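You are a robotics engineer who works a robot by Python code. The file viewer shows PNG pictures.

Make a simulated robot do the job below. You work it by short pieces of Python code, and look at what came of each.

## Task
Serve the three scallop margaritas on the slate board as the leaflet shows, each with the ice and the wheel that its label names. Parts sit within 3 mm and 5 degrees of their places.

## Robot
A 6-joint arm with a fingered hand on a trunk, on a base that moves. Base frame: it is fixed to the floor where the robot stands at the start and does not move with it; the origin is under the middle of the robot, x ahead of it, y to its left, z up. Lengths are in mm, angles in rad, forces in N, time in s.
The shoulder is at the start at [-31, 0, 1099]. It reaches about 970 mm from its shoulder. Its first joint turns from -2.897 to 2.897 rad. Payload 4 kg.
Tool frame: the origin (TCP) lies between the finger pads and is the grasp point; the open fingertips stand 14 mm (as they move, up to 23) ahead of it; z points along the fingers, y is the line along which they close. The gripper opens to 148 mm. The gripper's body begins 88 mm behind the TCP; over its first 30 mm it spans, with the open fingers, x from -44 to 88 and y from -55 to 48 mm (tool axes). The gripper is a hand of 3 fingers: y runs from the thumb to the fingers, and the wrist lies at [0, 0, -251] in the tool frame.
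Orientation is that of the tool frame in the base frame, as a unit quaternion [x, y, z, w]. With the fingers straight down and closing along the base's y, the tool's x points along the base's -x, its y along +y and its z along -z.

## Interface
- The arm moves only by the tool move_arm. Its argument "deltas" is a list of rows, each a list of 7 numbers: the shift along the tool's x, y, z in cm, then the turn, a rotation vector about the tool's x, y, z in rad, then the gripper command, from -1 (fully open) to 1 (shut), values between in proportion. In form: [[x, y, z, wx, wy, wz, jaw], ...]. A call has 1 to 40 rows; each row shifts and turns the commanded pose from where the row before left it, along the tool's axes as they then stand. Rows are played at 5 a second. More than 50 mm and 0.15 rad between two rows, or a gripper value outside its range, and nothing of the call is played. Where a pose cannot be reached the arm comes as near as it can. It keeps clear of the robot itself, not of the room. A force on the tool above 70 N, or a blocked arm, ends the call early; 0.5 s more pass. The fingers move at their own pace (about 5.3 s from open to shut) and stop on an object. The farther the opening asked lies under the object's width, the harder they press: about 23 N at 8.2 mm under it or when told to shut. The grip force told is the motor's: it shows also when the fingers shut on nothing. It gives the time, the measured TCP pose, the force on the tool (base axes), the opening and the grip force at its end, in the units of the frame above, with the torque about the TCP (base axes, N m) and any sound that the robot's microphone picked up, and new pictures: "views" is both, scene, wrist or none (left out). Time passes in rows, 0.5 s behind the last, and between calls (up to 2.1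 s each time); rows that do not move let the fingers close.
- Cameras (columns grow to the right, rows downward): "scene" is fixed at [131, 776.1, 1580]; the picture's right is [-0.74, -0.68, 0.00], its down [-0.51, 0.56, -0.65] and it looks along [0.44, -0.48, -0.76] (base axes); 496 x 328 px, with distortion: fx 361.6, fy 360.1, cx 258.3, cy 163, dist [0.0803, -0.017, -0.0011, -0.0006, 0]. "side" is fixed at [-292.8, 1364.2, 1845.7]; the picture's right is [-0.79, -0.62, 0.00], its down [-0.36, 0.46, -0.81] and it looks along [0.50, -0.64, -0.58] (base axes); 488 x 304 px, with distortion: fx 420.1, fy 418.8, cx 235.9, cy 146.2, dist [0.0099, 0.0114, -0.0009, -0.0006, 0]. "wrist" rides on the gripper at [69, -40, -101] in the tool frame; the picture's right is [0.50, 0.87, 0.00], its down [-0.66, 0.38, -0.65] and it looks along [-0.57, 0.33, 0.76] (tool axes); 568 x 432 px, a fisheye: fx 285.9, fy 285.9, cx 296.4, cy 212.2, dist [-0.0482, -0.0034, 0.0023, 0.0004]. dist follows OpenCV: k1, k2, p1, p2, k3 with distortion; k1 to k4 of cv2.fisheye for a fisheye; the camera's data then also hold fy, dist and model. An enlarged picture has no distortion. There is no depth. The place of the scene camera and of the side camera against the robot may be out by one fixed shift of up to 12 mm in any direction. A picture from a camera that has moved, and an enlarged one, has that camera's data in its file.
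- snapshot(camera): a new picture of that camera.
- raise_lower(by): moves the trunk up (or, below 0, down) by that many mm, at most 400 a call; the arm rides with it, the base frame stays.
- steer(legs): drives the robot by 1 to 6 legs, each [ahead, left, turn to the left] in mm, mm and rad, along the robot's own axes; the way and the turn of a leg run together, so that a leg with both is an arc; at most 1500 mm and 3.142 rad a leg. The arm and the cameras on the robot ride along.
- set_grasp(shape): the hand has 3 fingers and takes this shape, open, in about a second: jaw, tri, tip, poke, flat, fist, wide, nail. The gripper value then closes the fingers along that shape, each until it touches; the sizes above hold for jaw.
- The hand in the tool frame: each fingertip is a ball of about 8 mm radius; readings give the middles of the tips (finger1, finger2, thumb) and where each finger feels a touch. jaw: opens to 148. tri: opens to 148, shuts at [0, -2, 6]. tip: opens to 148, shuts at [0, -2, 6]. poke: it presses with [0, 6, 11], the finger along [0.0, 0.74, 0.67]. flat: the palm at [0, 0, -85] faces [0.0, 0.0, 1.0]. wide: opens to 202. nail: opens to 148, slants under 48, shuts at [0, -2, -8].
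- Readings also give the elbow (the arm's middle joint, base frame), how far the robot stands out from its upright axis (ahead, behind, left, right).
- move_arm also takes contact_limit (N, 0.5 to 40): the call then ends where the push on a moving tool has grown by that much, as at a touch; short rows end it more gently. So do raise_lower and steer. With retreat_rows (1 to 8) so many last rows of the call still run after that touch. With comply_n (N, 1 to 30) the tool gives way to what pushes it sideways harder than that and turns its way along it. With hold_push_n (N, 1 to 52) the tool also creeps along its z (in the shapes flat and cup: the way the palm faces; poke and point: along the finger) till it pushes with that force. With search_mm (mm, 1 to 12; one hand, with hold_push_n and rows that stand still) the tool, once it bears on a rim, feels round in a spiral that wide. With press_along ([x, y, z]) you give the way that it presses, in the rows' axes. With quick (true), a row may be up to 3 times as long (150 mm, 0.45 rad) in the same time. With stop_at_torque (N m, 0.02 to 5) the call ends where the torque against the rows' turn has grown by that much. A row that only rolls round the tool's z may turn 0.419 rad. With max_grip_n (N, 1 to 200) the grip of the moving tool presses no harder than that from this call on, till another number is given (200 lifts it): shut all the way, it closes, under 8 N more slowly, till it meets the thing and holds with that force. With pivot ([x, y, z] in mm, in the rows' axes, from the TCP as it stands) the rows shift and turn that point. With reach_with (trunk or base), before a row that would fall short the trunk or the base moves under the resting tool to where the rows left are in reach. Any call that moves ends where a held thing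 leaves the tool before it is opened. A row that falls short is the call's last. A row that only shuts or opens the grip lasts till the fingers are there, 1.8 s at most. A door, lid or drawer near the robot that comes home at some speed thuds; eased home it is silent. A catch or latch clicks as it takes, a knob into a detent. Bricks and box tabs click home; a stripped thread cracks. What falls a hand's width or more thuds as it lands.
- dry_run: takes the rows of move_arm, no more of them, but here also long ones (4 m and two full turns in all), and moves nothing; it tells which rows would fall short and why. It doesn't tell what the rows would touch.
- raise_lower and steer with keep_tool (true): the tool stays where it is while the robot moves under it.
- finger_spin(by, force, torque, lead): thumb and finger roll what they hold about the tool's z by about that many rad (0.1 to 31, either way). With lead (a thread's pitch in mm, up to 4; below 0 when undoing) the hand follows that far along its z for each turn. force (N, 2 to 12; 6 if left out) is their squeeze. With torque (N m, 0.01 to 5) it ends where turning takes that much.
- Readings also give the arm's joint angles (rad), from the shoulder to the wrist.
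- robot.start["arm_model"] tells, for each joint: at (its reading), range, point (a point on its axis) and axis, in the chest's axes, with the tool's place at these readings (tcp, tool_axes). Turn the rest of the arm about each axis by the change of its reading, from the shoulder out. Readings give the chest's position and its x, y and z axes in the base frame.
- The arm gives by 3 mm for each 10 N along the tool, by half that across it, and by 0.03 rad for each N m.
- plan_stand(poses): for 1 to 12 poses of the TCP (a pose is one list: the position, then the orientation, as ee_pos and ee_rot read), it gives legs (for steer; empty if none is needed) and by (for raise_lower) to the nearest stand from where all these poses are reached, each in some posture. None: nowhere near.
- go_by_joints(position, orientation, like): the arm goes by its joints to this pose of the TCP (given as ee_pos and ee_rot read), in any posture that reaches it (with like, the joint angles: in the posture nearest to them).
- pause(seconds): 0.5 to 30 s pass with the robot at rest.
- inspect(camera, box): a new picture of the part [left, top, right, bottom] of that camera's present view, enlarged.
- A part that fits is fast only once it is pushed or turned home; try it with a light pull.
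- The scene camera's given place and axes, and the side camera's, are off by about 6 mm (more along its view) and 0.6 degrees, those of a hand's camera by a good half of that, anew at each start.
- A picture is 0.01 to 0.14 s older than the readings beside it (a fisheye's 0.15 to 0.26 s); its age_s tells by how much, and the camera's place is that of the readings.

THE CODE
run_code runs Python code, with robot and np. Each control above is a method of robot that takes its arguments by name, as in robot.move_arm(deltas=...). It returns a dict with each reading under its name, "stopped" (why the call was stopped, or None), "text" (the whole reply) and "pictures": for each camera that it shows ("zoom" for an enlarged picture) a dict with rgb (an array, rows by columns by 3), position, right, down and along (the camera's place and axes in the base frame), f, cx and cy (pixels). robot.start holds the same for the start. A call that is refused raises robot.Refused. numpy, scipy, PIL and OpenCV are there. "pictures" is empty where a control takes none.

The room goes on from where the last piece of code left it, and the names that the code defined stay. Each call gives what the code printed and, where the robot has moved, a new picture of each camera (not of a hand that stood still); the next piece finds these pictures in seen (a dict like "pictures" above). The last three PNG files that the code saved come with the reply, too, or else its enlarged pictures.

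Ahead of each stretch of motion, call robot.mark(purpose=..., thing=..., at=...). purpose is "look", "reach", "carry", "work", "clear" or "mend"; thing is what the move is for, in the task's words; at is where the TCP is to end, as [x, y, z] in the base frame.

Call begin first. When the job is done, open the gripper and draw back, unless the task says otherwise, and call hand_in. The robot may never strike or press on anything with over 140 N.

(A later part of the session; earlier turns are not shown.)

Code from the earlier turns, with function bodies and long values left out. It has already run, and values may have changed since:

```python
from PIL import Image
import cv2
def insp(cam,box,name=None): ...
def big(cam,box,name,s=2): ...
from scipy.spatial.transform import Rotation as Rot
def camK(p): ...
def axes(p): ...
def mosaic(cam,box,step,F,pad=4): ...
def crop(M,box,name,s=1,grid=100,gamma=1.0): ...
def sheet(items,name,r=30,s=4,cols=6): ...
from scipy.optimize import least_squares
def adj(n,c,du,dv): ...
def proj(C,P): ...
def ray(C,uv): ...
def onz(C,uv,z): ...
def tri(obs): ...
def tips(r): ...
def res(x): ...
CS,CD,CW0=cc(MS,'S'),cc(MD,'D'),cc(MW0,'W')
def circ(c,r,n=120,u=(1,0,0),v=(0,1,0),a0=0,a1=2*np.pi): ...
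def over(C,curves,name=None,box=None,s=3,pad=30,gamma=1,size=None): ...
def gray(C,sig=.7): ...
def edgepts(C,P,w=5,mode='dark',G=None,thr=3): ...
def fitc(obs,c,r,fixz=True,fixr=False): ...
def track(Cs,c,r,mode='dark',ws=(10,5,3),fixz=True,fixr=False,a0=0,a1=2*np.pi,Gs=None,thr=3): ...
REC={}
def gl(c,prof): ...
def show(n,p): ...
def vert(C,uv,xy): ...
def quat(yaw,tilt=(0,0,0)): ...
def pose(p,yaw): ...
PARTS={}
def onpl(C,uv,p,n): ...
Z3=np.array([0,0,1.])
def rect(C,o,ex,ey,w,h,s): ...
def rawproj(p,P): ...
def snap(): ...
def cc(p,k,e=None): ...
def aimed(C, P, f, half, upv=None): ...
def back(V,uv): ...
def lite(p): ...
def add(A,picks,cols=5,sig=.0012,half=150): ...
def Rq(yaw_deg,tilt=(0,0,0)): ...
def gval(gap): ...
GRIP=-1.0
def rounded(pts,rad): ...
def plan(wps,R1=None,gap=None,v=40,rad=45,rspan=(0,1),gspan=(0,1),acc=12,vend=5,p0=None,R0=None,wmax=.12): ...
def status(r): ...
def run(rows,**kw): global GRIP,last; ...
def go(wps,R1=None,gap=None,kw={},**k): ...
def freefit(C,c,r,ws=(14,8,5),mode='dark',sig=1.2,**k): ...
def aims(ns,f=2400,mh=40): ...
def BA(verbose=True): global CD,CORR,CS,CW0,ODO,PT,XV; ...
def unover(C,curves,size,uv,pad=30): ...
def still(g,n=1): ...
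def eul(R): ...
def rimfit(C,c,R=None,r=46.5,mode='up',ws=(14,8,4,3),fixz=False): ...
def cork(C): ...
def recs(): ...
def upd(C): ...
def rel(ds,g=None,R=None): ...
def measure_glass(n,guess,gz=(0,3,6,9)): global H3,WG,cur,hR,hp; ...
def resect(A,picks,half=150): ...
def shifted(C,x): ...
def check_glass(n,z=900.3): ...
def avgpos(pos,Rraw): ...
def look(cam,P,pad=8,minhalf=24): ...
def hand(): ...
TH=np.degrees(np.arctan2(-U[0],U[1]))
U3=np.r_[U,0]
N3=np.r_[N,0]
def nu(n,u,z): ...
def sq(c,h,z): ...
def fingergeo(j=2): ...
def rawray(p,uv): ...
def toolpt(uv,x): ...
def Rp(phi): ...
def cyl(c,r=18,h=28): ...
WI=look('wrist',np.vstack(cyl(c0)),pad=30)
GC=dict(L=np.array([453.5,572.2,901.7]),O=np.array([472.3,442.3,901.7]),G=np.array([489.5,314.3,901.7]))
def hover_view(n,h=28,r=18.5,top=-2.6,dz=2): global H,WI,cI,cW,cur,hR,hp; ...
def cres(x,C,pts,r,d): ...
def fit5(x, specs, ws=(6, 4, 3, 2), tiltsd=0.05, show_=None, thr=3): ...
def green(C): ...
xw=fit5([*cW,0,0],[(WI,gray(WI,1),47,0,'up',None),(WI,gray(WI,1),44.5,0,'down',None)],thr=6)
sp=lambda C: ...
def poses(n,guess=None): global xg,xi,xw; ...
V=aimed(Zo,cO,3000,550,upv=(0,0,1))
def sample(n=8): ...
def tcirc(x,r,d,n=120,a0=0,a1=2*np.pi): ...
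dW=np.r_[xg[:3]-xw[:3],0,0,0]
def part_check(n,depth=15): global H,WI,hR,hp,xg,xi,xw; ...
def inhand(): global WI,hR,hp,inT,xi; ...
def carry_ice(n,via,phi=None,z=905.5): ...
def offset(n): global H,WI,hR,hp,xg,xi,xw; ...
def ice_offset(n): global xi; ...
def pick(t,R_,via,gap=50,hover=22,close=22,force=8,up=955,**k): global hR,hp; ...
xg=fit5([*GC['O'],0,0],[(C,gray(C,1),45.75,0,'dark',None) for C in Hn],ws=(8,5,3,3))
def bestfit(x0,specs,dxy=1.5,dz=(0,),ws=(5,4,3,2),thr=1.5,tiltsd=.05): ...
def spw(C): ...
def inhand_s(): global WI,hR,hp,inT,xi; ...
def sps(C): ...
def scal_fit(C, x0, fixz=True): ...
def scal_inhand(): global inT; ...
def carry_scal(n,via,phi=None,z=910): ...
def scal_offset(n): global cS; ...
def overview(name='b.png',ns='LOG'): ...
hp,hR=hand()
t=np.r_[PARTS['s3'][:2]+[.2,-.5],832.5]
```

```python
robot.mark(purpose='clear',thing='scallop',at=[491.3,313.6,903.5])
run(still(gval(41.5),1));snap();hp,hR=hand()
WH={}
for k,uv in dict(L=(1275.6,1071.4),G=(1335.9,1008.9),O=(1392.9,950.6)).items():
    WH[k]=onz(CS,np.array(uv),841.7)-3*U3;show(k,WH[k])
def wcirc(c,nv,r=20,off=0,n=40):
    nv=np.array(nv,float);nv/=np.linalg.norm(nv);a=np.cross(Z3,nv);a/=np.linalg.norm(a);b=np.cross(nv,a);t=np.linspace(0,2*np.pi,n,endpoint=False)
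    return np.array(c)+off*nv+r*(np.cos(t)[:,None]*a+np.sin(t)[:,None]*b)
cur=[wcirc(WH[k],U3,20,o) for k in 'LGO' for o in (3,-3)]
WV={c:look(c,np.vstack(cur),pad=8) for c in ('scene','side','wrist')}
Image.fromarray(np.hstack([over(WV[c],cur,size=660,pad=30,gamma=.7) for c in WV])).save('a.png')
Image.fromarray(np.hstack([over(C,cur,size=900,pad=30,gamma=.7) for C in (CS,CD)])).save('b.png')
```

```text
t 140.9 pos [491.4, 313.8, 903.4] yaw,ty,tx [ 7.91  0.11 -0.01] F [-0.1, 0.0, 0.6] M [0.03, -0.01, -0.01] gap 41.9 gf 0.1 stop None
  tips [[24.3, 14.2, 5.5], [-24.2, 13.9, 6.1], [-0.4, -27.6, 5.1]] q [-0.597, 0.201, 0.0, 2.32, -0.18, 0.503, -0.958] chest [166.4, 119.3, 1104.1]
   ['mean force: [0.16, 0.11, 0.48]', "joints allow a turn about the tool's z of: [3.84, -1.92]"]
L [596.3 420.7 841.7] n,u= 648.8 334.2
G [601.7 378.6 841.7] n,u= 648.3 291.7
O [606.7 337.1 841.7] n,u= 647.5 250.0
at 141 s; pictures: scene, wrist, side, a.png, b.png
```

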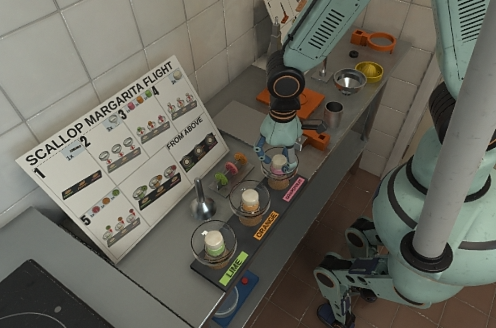

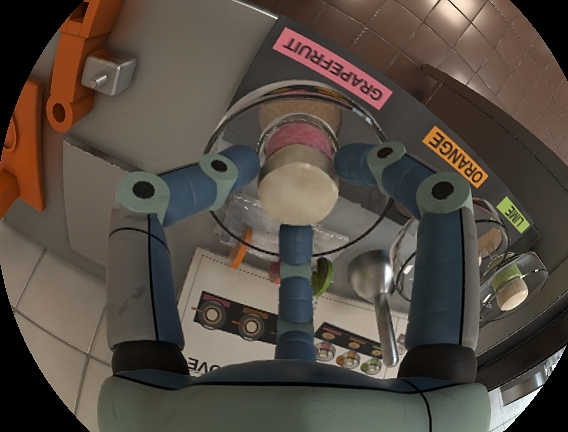

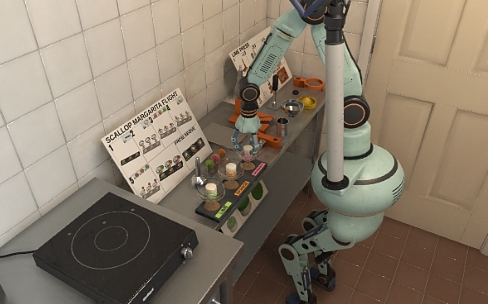

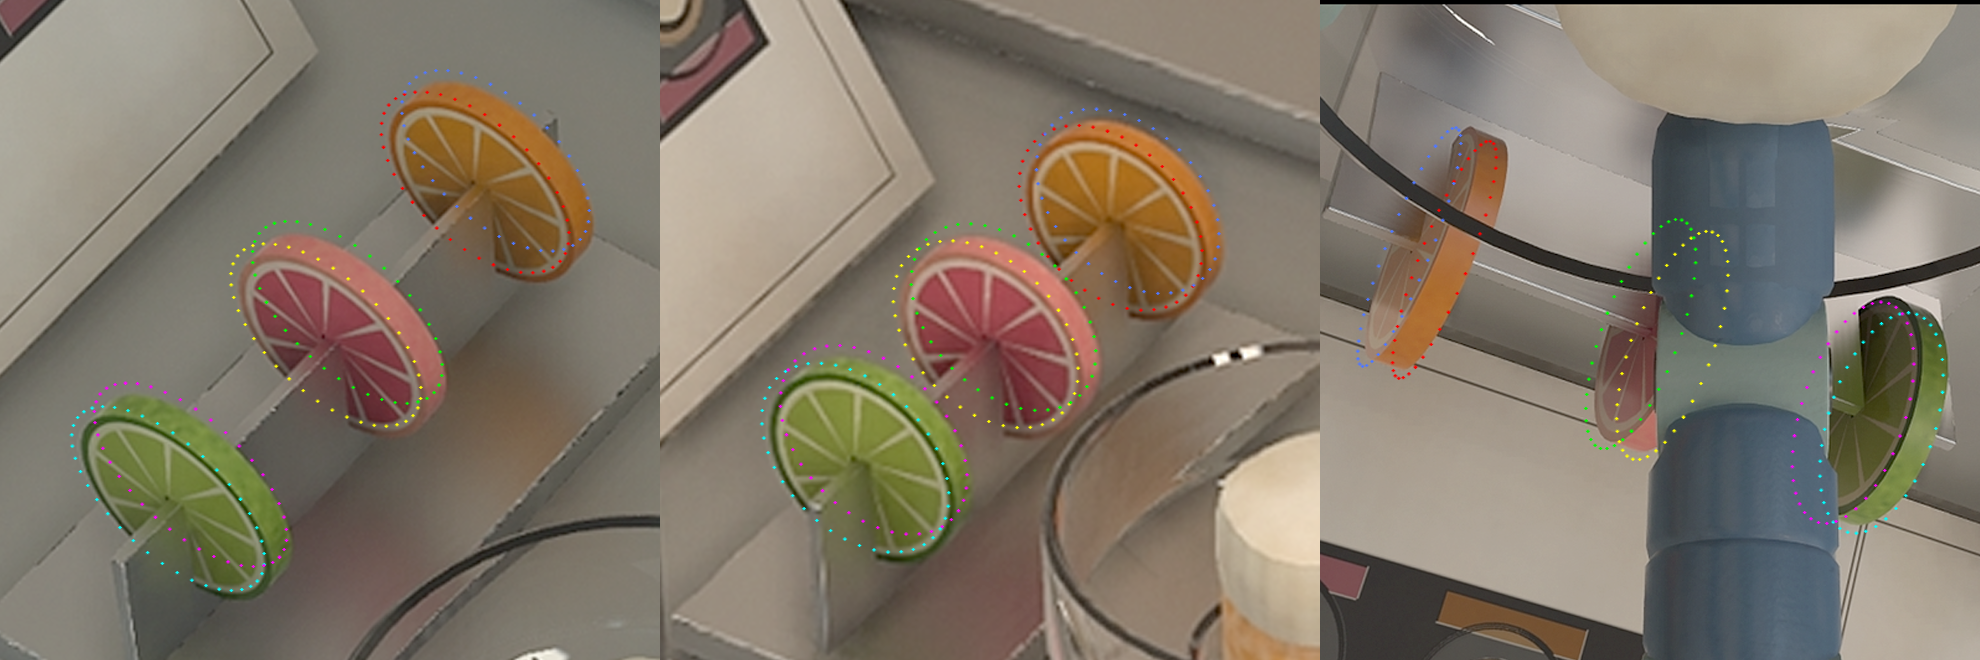

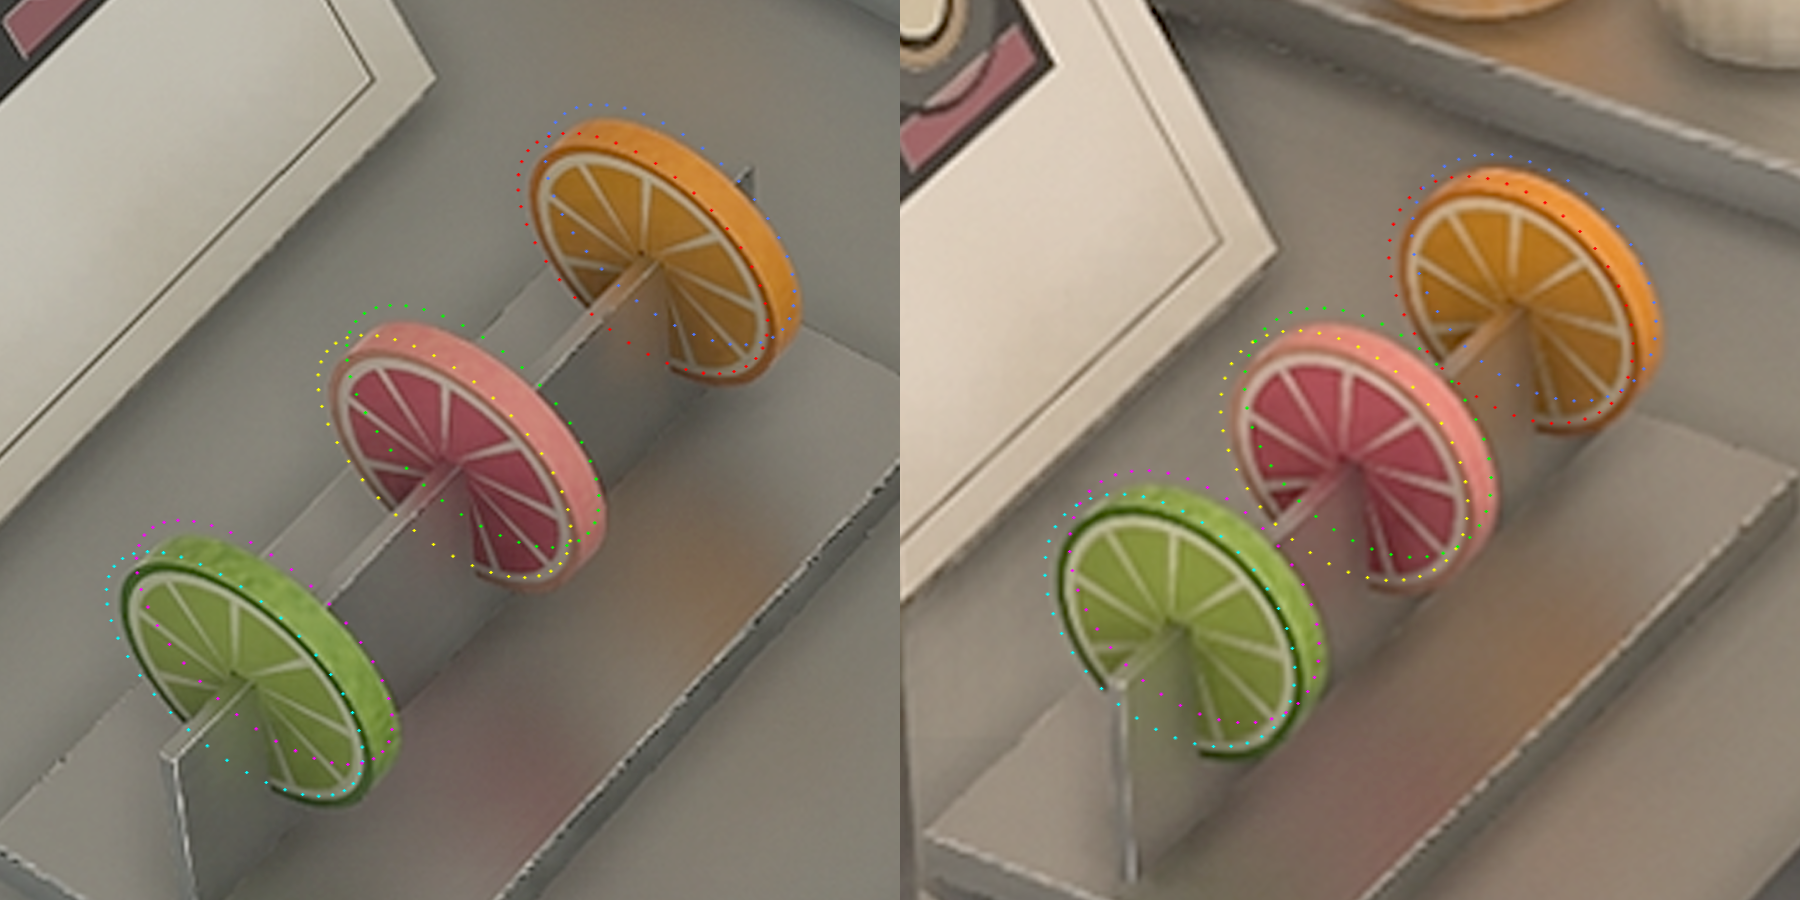

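```python
from scipy.spatial import ConvexHull
def wn(x): # normal from yaw (deg, relative to base y axis) and lean (deg)
    a,b=np.radians(x[3]),np.radians(x[4]);return np.array([-np.sin(a)*np.cos(b),np.cos(a)*np.cos(b),np.sin(b)])
def sat(C,s=1):
    lab=cv2.cvtColor(C['rgb'],cv2.COLOR_RGB2LAB).astype(float);return cv2.GaussianBlur(np.hypot(lab[...,1]-129,lab[...,2]-134)*3,(0,0),s)
def wsil(C,x,r,h,n=100):
    P=np.vstack([wcirc(x[:3],wn(x),r,o,n) for o in (h,-h)]);uv=proj(C,P);return P[ConvexHull(uv).vertices]
def dcurve(uv,pts):
    a=uv;b=np.roll(uv,-1,0);d=b-a;L=(d*d).sum(1)
    t=np.clip(((pts[:,None]-a)*d).sum(2)/L,0,1);q=a+t[...,None]*d;e=pts[:,None]-q;dd=np.linalg.norm(e,axis=2);k=dd.argmin(1);i=np.arange(len(pts))
    sg=np.sign(((pts-uv.mean(0))*e[i,k]).sum(1));return dd[i,k]*sg
def face(C,x,r,h,n=100):
    s=np.sign((C['position']-x[:3])@wn(x));return wcirc(x[:3],wn(x),r,s*h,n)
def wfit(x,cams,dims=(20,3,18),free=False,ws=(10,6,4,3),ring=True,prior=(3,3),silthr=8):
    x=np.r_[x[:5],dims].astype(float);x0=x.copy();GS=[(C,sat(C),cv2.GaussianBlur(C['rgb'][...,2].astype(float),(0,0),1)) for C in cams]
    for w in ws:
        ob=[]
        for C,S,G in GS:
            mm=np.linalg.norm(C['position']-x[:3])/C['f'];ww=max(2,w*.25/mm)
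            ob.append((C,'s',edgepts(C,wsil(C,x,x[5],x[6]),ww,'down',S,silthr),mm))
            if ring: ob.append((C,'r',edgepts(C,face(C,x,x[7],x[6]),ww,'light',G,8),mm))
        def res(y,o): return dcurve(proj(o[0],wsil(o[0],y,y[5],y[6]) if o[1]=='s' else face(o[0],y,y[7],y[6])),o[2])*o[3] if len(o[2]) else np.zeros(0)
        s=least_squares(lambda y:np.r_[np.concatenate([res(y,o) for o in ob]),(y[3:5]-x0[3:5])/np.array(prior)*.2,(y[5:]-x0[5:])*(.05 if free else 200),(y[:3]-x0[:3])*.02],x,loss='soft_l1',f_scale=.15,diff_step=None,x_scale=1.);x=s.x
    print('wheel',x.round(2),[(o[1],len(o[2]),round(float(np.median(abs(res(x,o)))),2) if len(o[2]) else 0) for o in ob]);return x
WX={}
for k in 'LGO':
    WX[k]=wfit(np.r_[WH[k]-1.5*N3+[0,0,-1],7.3,0],[WV['scene'],WV['side'],WV['wrist']],free=True);show(k,WX[k][:3])
def wdraw(x,C): return [wcirc(x[:3],wn(x),x[5],o,30) for o in (x[6],-x[6])]+[face(C,x,x[7],x[6],30),face(C,x,0.01,x[6],2)]
Image.fromarray(np.hstack([over(WV[c],sum([wdraw(WX[k],WV[c]) for k in 'LGO'],[]),size=660,pad=30,gamma=.7) for c in WV])).save('a.png')
```

```text
wheel [594.76 420.83 840.27   7.21  -0.76  19.93   2.66  17.56] [('s', 85, 0.12), ('r', 83, 0.14), ('s', 87, 0.15), ('r', 87, 0.19), ('s', 42, 0.16), ('r', 39, 0.07)]
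L [594.8 420.8 840.3] n,u= 647.2 334.5
wheel [600.27 378.9  839.68   7.31   0.04  20.08   2.58  17.59] [('s', 82, 0.13), ('r', 80, 0.07), ('s', 83, 0.13), ('r', 80, 0.1), ('s', 18, 0.23), ('r', 18, 0.36)]
G [600.3 378.9 839.7] n,u= 646.9 292.3
wheel [605.14 337.48 840.22   6.82  -0.03  20.07   2.63  17.57] [('s', 88, 0.09), ('r', 80, 0.11), ('s', 86, 0.2), ('r', 80, 0.16), ('s', 60, 0.14), ('r', 46, 0.22)]
O [605.1 337.5 840.2] n,u= 646.0 250.6
at 141 s; pictures: a.png
```

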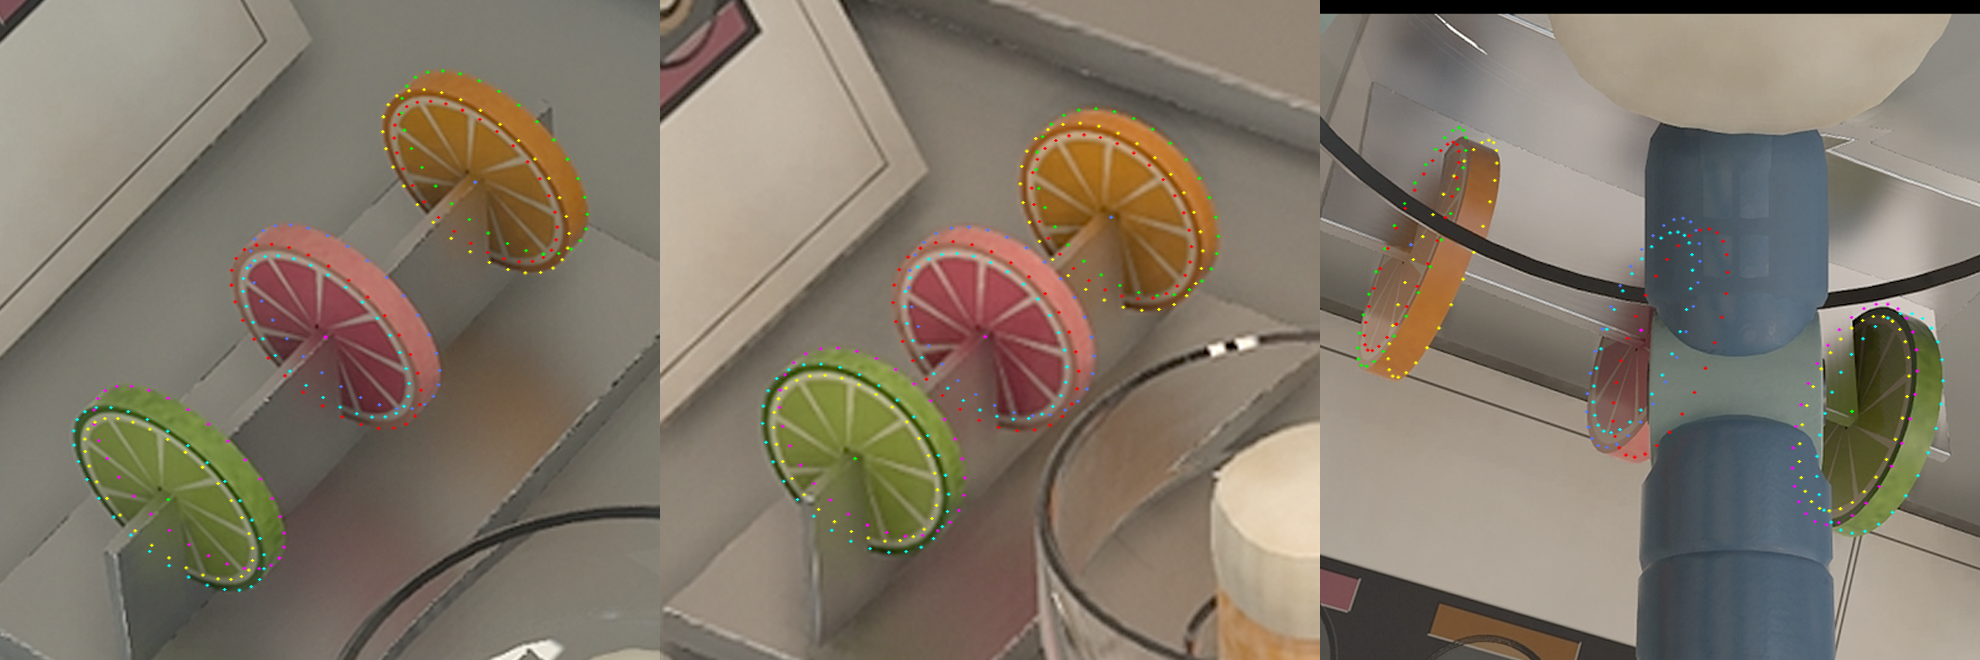

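```python
ims=[]
for c_ in ('scene','side'):
    row=[]
    for k in 'LGO':
        x=WX[k];C=look(c_,wcirc(x[:3],wn(x)),pad=4,minhalf=10);nv=wn(x);a=np.cross(nv,Z3);a/=np.linalg.norm(a)
        im=rect(C,x[:3]+nv*2.6+24*a+24*Z3,-a,-Z3,48,48,12);im=(255*(im/255.)**.7).astype(np.uint8)
        for d in (-2,0,2):
            for z in range(0,22,4): cv2.circle(im,(int((24+d)*12),int((24+z)*12)),1,(0,255,255),-1)
        row.append(im)
    ims.append(np.hstack(row))
Image.fromarray(np.vstack(ims)).save('a.png')
up=np.array(N3)*.5+Z3*.866
im=rect(CS,nu(712,640,805)+up*300,-U3,-up,430,305,4);Image.fromarray(im).save('b.png')
```

```text
at 141 s; pictures: a.png, b.png
```

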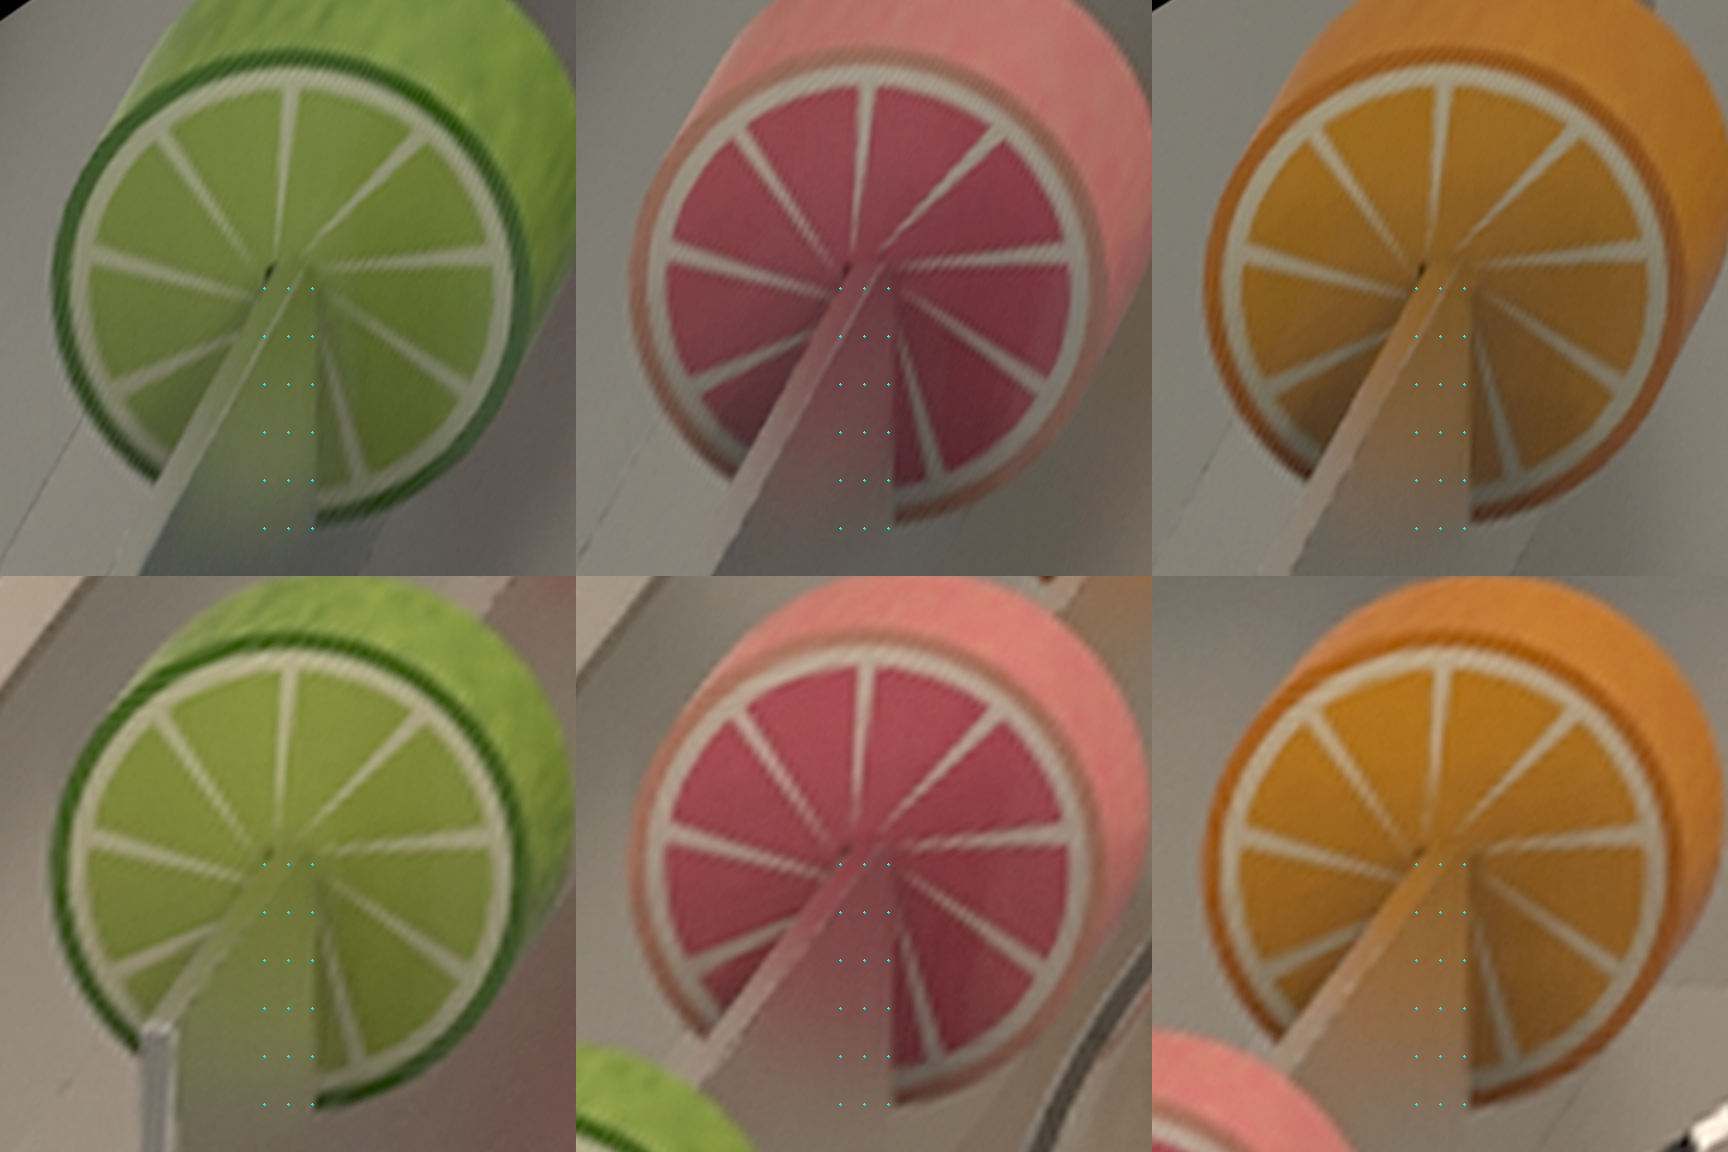

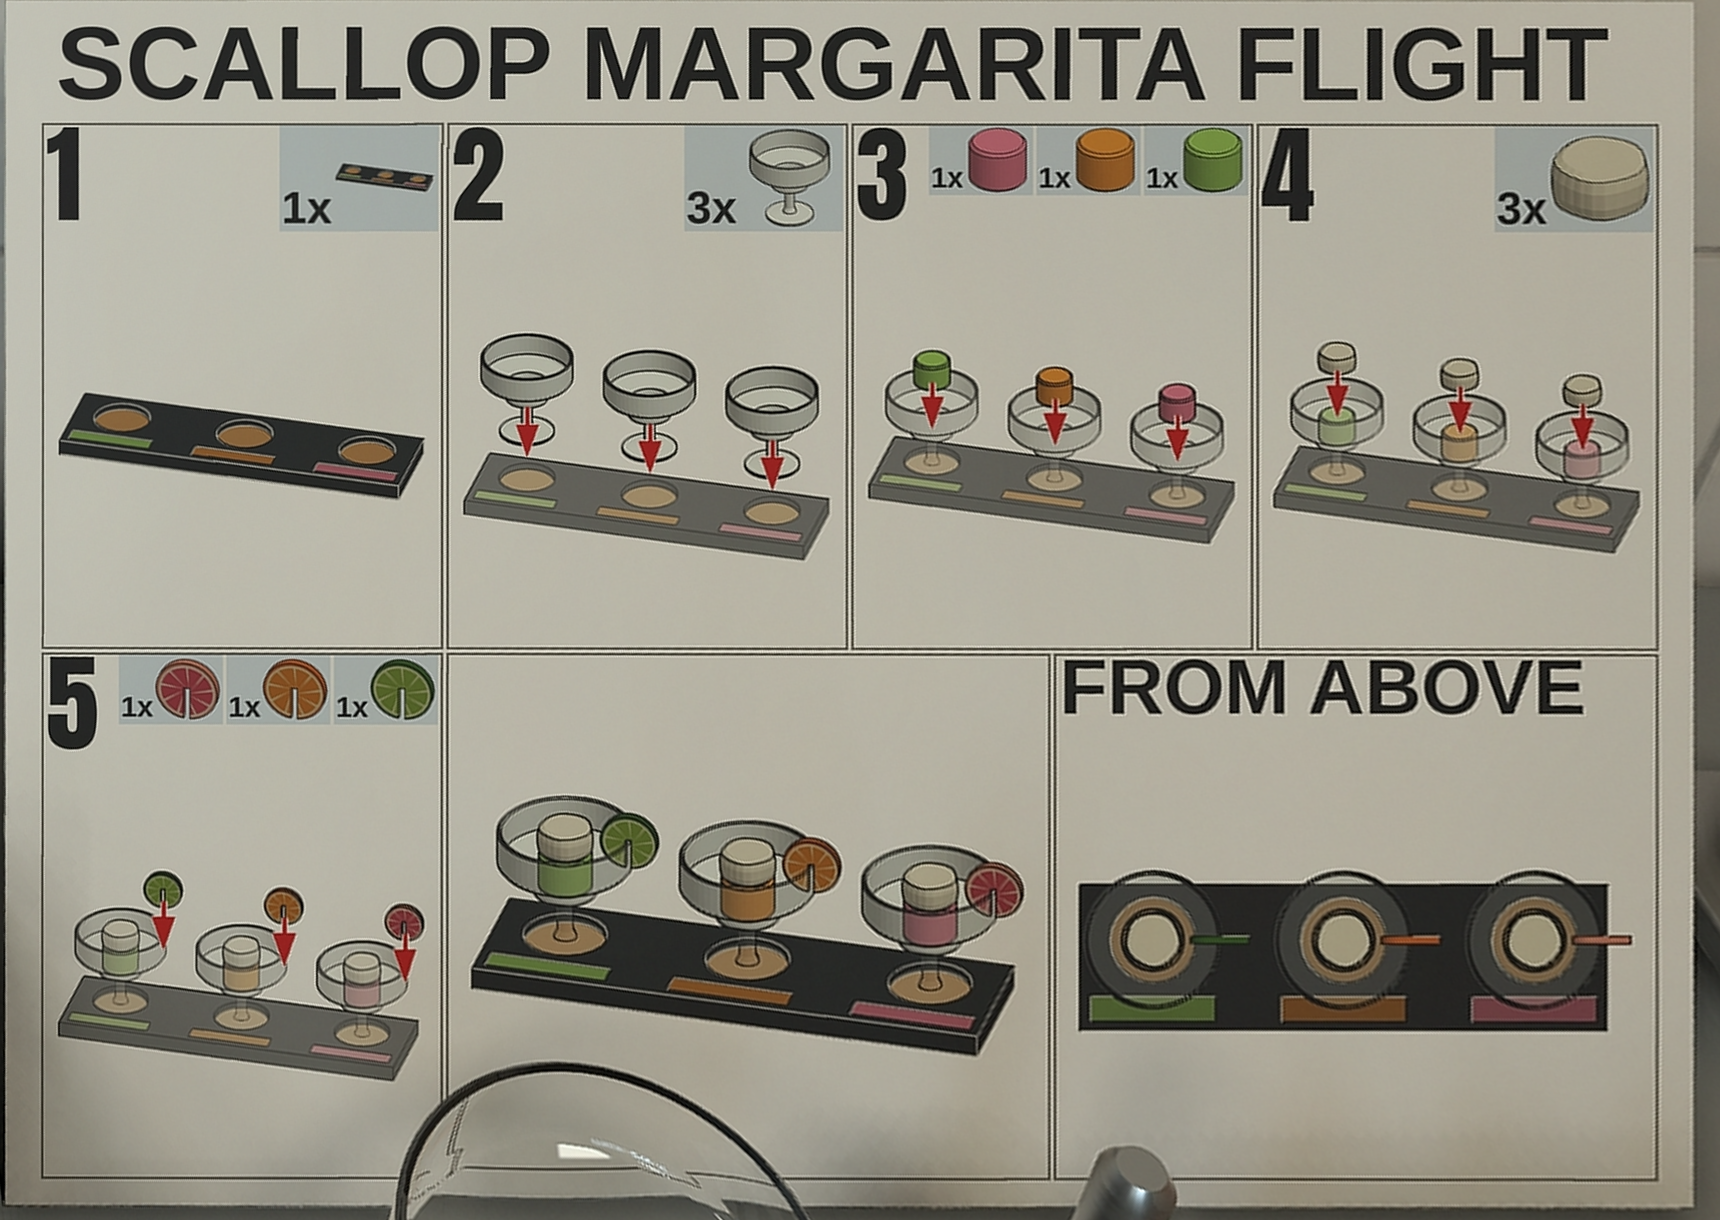

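```python
DIM=(20.02,2.62,17.57)
def wtarget(x): return x[:3]+3.0*wn(np.r_[x[:3],7.2,0])+[0,0,18.6]
def wviews(x,pad=6):
    return {c:look(c,wcirc(x[:3],wn(x),24),pad=pad if c!='wrist' else 25,minhalf=16) for c in ('wrist','scene','side')}
def wshow(V,xs,name='a.png',extra=[],size=640,pad=60):
    Image.fromarray(np.hstack([over(V[c],wdraw(x,V[c])+extra,size=size,pad=pad,gamma=.75) for c,x in zip(V,xs)])).save(name)
def wheel_hover(k,via,gspan=(.3,.7),rspan=(.25,.8)):
    global hp,hR,V,xw_,xs_
    t=wtarget(WX[k]);robot.mark(purpose='reach',thing=dict(L='lime',O='orange',G='grapefruit')[k]+' wheel',at=[float(a) for a in t])
    rows,_=plan(via+[t+[0,0,75],t+[0,0,21]],Rq(7.2),gap=32,rad=[25]*len(via)+[40],rspan=rspan,gspan=gspan,v=35,acc=7,vend=3,p0=hp,R0=hR)
    run(rows);snap();hp,hR=hand();print('err',(hp-t).round(1),eul(hR))
    V=wviews(WX[k]);xw_=wfit(WX[k],[V['wrist']],DIM,ws=(12,8,4,3),prior=(.3,.3));wshow(V,[xw_,WX[k],WX[k]]);print('wheel in tool',hR.inv().apply(xw_[:3]-hp).round(2),hR.inv().apply(WX[k][:3]-hp).round(2))
wheel_hover('O',[[hp[0],hp[1],950]])
```

```text
t 143.2 pos [604.3, 339.9, 880.9] yaw,ty,tx [ 7.34 -0.1   0.24] F [0.0, 0.3, -0.8] M [0.02, 0.0, 0.02] gap 32.2 gf 0.0 stop None
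  tips [[21.0, 12.2, 6.2], [-20.6, 11.7, 5.8], [-0.2, -23.7, 6.2]] q [-0.501, 0.438, 0.0, 1.958, -0.124, 0.611, -1.103] chest [166.4, 119.3, 1104.2]
   ["joints allow a turn about the tool's z of: [4.014, -1.92]"]
err [ 0.5 -0.  21.6] [ 7.49 -0.12  0.32]
wheel [606.   337.43 841.03   6.86  -0.2   20.02   2.62  17.57] [('s', 81, 0.04), ('r', 72, 0.07)]
wheel in tool [-0.2  -3.28 39.36] [ 0.65 -3.12 40.17]
at 143 s; pictures: scene, wrist, side, a.png
```

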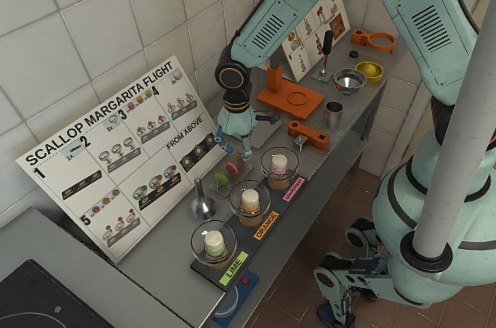

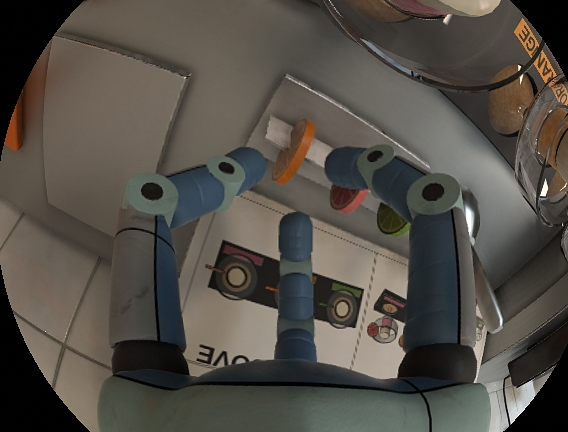

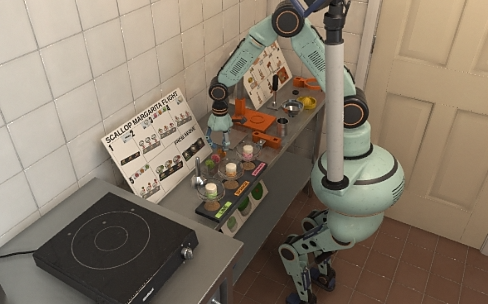

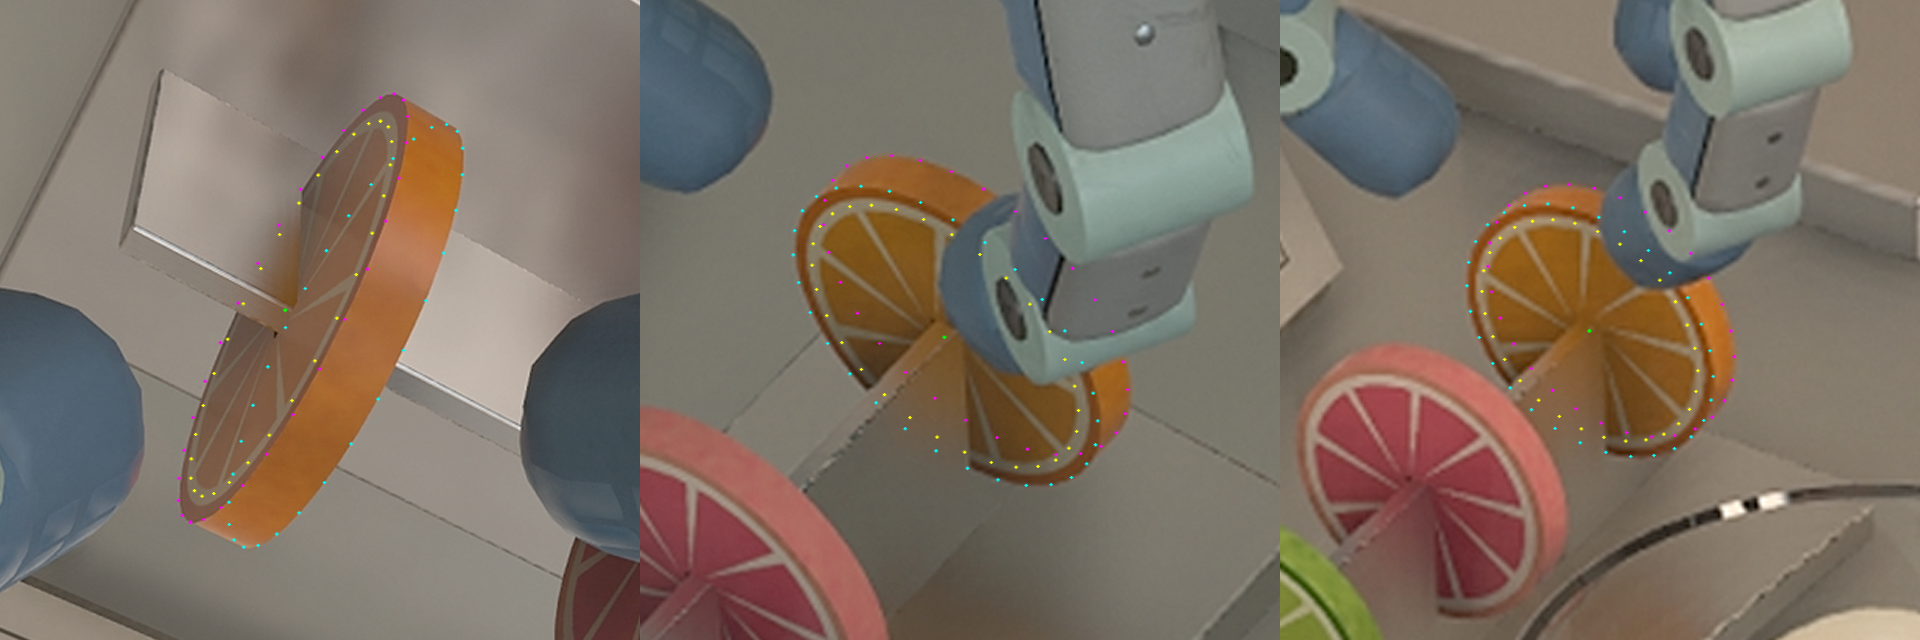

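```python
def wheel_grip(k,force=7):
    global hp,hR,V,xw_,xs_,wT
    a=(hR.inv().apply(xw_[:3]-hp)+[.9,.6,1.3]+hR.inv().apply(WX[k][:3]-hp))/2;d=hR.apply(a-[0,-3,18.3]);print('go',d.round(2))
    rows,_=plan([hp+[d[0],d[1],d[2]*.4],hp+d],None,v=10,acc=7,vend=3,rad=4,p0=hp,R0=hR)
    run(rows+still(gval(0),1),max_grip_n=force);snap();hp,hR=hand();show('hand',hp)
    V=wviews(WX[k]);xw_=wfit(xw_,[V['wrist']],DIM,ws=(12,8,4,3),prior=(3,3));xs_=wfit(WX[k],[V['scene'],V['side']],DIM,ws=(12,8,4,3),prior=(3,3))
    wshow(V,[xw_,xs_,xs_]);wT=hR.inv().apply(xw_[:3]-hp);print('wheel in tool',wT.round(2),hR.inv().apply(wn(xw_)).round(3))
wheel_grip('O')
```

```text
go [ -0.63   0.13 -22.12]
t 146.3 pos [603.4, 339.9, 858.3] yaw,ty,tx [ 7.34 -0.09  0.35] F [-1.0, 0.8, -0.2] M [-0.01, -0.04, -0.04] gap 4.2 gf 7.0 stop None
  tips [[8.0, 4.8, 5.3], [-5.5, 5.4, 6.7], [-0.4, -11.5, 5.7]] q [-0.499, 0.482, 0.0, 1.963, -0.133, 0.56, -1.093] chest [166.4, 119.3, 1104.1]
   ['touch: [[4.0, 0.9, 4.9], [-3.9, 0.4, 6.5], [0.4, -5.7, 5.8]]', "joints allow a turn about the tool's z of: [4.014, -1.92]"]
hand [603.2 340.1 858.6] n,u= 644.4 253.4
wheel [604.77 337.3  841.13   6.3    2.92  20.02   2.62  17.57] [('s', 65, 0.11), ('r', 47, 0.16)]
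wheel [605.22 337.75 840.17   7.29   3.51  20.02   2.62  17.57] [('s', 48, 0.07), ('r', 44, 0.19), ('s', 56, 0.16), ('r', 47, 0.1)]
wheel in tool [-1.13 -3.06 17.48] [-0.02   0.999 -0.046]
at 146 s; pictures: scene, wrist, side, a.png
```

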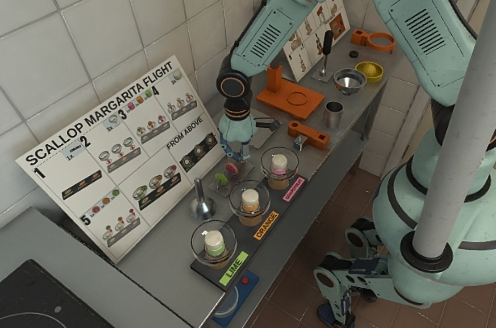

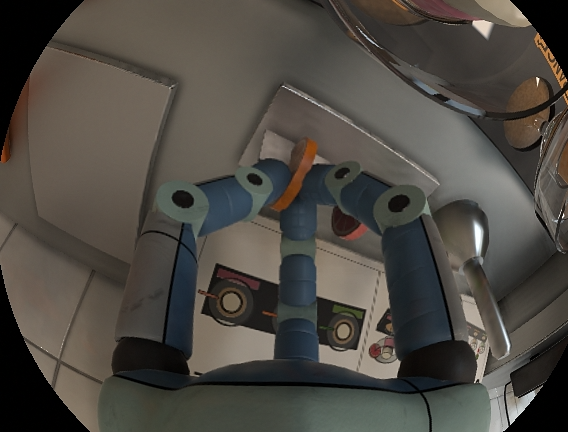

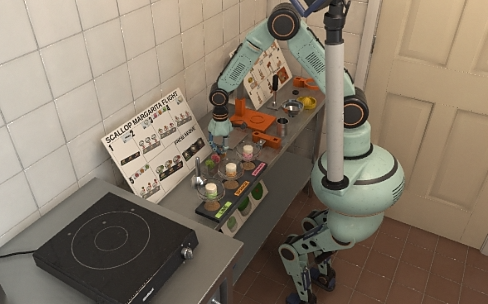

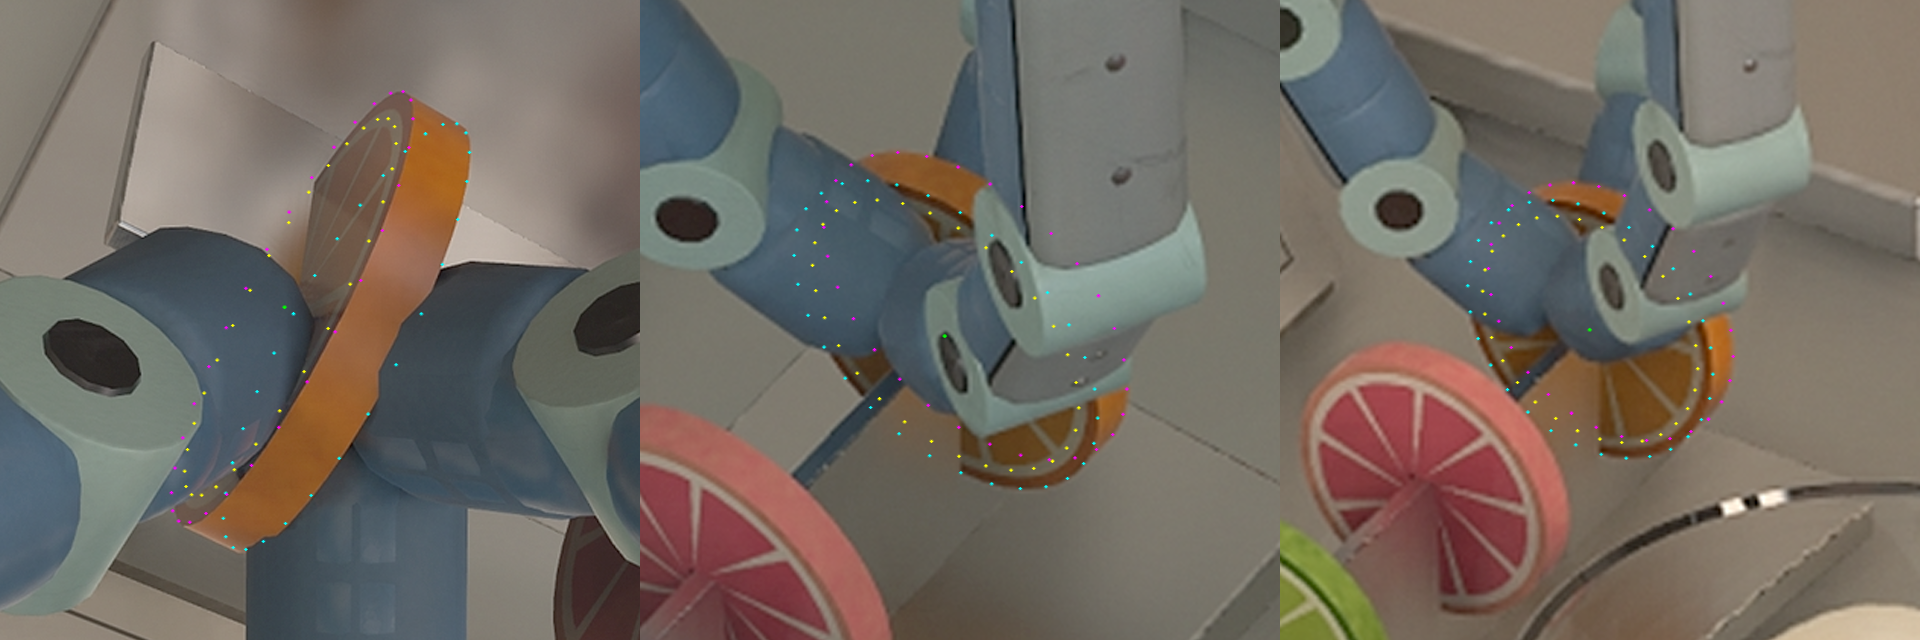

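```python
WN=dict(L='lime wheel',O='orange wheel',G='grapefruit wheel')
def wseat(k):
    p=GC[k]-45.7*U3;p=p+N3*((REC[k]-GC[k])@N3)*.5;p[2]=901.5-2;return p
def upright(nT,R0=None):
    R0=Rp(-90) if R0 is None else R0;a=R0.apply(nT);b=N3*np.sign(a@N3);c=np.cross(a,b);return Rot.from_rotvec(c/np.linalg.norm(c)*np.arcsin(np.linalg.norm(c)))*R0
def wheel_carry(k,via=[],top=966,rspan=(.3,.85)):
    global nT
    nT=hR.inv().apply(wn(xw_)+wn(xs_));nT/=np.linalg.norm(nT);R_=upright(nT);print('R',eul(R_))
    t=wseat(k)+[.7,0,.7]-R_.apply(wT);robot.mark(purpose='carry',thing=WN[k],at=[float(a) for a in t])
    rows,_=plan([[hp[0],hp[1],top]]+via+[[t[0],t[1],top+2],t+[0,0,26]],R_,rad=[45]+[40]*len(via)+[22],rspan=rspan,v=32,acc=5,vend=3,p0=hp,R0=hR,wmax=.13)
    run(rows+still(GRIP,1))
def xfrom(c,nv):
    nv=np.array(nv);return np.r_[c,np.degrees(np.arctan2(-nv[0],nv[1])),np.degrees(np.arcsin(nv[2]))]
def slot(x,C):
    nv=wn(x);a=np.cross(Z3,nv);a/=np.linalg.norm(a);b=np.cross(nv,a);s=np.sign((C['position']-x[:3])@nv)
    return np.array([x[:3]+s*2.6*nv+d*a+z*b for d in (-2,2) for z in np.linspace(-19.9,2,8)])
def wheel_offset(k,ws=(14,8,4,3)):
    global hp,hR,V,xw_,xs_,wT,nT,dW,dS
    offset(k);x0=xfrom(hp+hR.apply(wT),hR.apply(nT))
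    V=wviews(x0);V['wrist']['position']=WI['position']
    xw_=wfit(x0,[V['wrist']],DIM,ws=ws,prior=(3,3));x1=xw_.copy();x1[:3]+=xg[:3]-xw[:3]
    xs_=wfit(x1,[V['scene'],V['side']],DIM,ws=(8,6,4,3),prior=(1,1))
    wT=hR.inv().apply(xw_[:3]-hp);nT=hR.inv().apply(wn(xw_));print('wheel in tool',wT.round(2),nT.round(3))
    M=np.array([N3,U3,Z3]);dW=M@(xw_[:3]-xw[:3]);dS=M@(xs_[:3]-xg[:3]);print('wheel - glass (n,u,z): wrist',dW.round(2),'scene',dS.round(2),'yaw err',(xw_[3]+90-TH).round(1),(xs_[3]+90-TH).round(1))
    ims=[]
    for c,x,g in zip(V,[xw_,xs_,xs_],[xw,xg,xg]):
        a=np.radians(TH-90);ims.append(over(V[c],wdraw(x,V[c])[:3]+[slot(x,V[c]),np.vstack([tcirc(g,r,0,15,a-.35,a+.35) for r in (44.5,47)])],size=660,pad=25,gamma=.75))
    Image.fromarray(np.hstack(ims)).save('a.png')
wheel_carry('O');wheel_offset('O')
```

```text
R [-81.36   2.91  -0.42]
t 150.6 pos [483.0, 400.0, 944.6] yaw,ty,tx [-81.46   3.21  -0.57] F [0.3, 0.6, 0.2] M [-0.02, 0.0, 0.01] gap 3.7 gf 6.7 stop None
  tips [[8.0, 4.8, 5.3], [-5.5, 5.4, 6.7], [-0.4, -11.5, 5.7]] q [-0.784, 0.241, 0.0, 2.101, -0.115, 0.738, 0.719] chest [166.5, 119.4, 1104.1]
   ['touch: [[4.4, 2.1, 5.8], [-2.7, 1.7, 6.2], [-0.2, -6.4, 5.5]]', "joints allow a turn about the tool's z of: [2.269, -3.665]"]
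hand [483.8 399.8 944.1] n,u= 534.4 329.1
glass wrist fit [471.19 441.   899.05] tilt deg [-0.18  0.31] [(48, 0.0), (94, -0.0)]
glass scene fit [471.96 442.46 901.46] tilt deg [ 0.   -0.09] [(94, 0.0), (100, -0.0)]
wheel [479.96 398.49 927.31 -81.22  -0.09  20.02   2.62  17.57] [('s', 82, 0.07), ('r', 65, 0.07)]
wheel [480.76 398.65 925.48 -81.25   0.07  20.02   2.62  17.57] [('s', 68, 0.06), ('r', 68, 0.08), ('s', 73, 0.09), ('r', 71, 0.1)]
wheel in tool [-0.68 -3.04 17.02] [ 0.007  0.998 -0.055]
wheel - glass (n,u,z): wrist [  2.8  -43.31  28.25] scene [  2.66 -44.6   24.03] yaw err 0.8 0.8
at 151 s; pictures: scene, wrist, side, a.png
```

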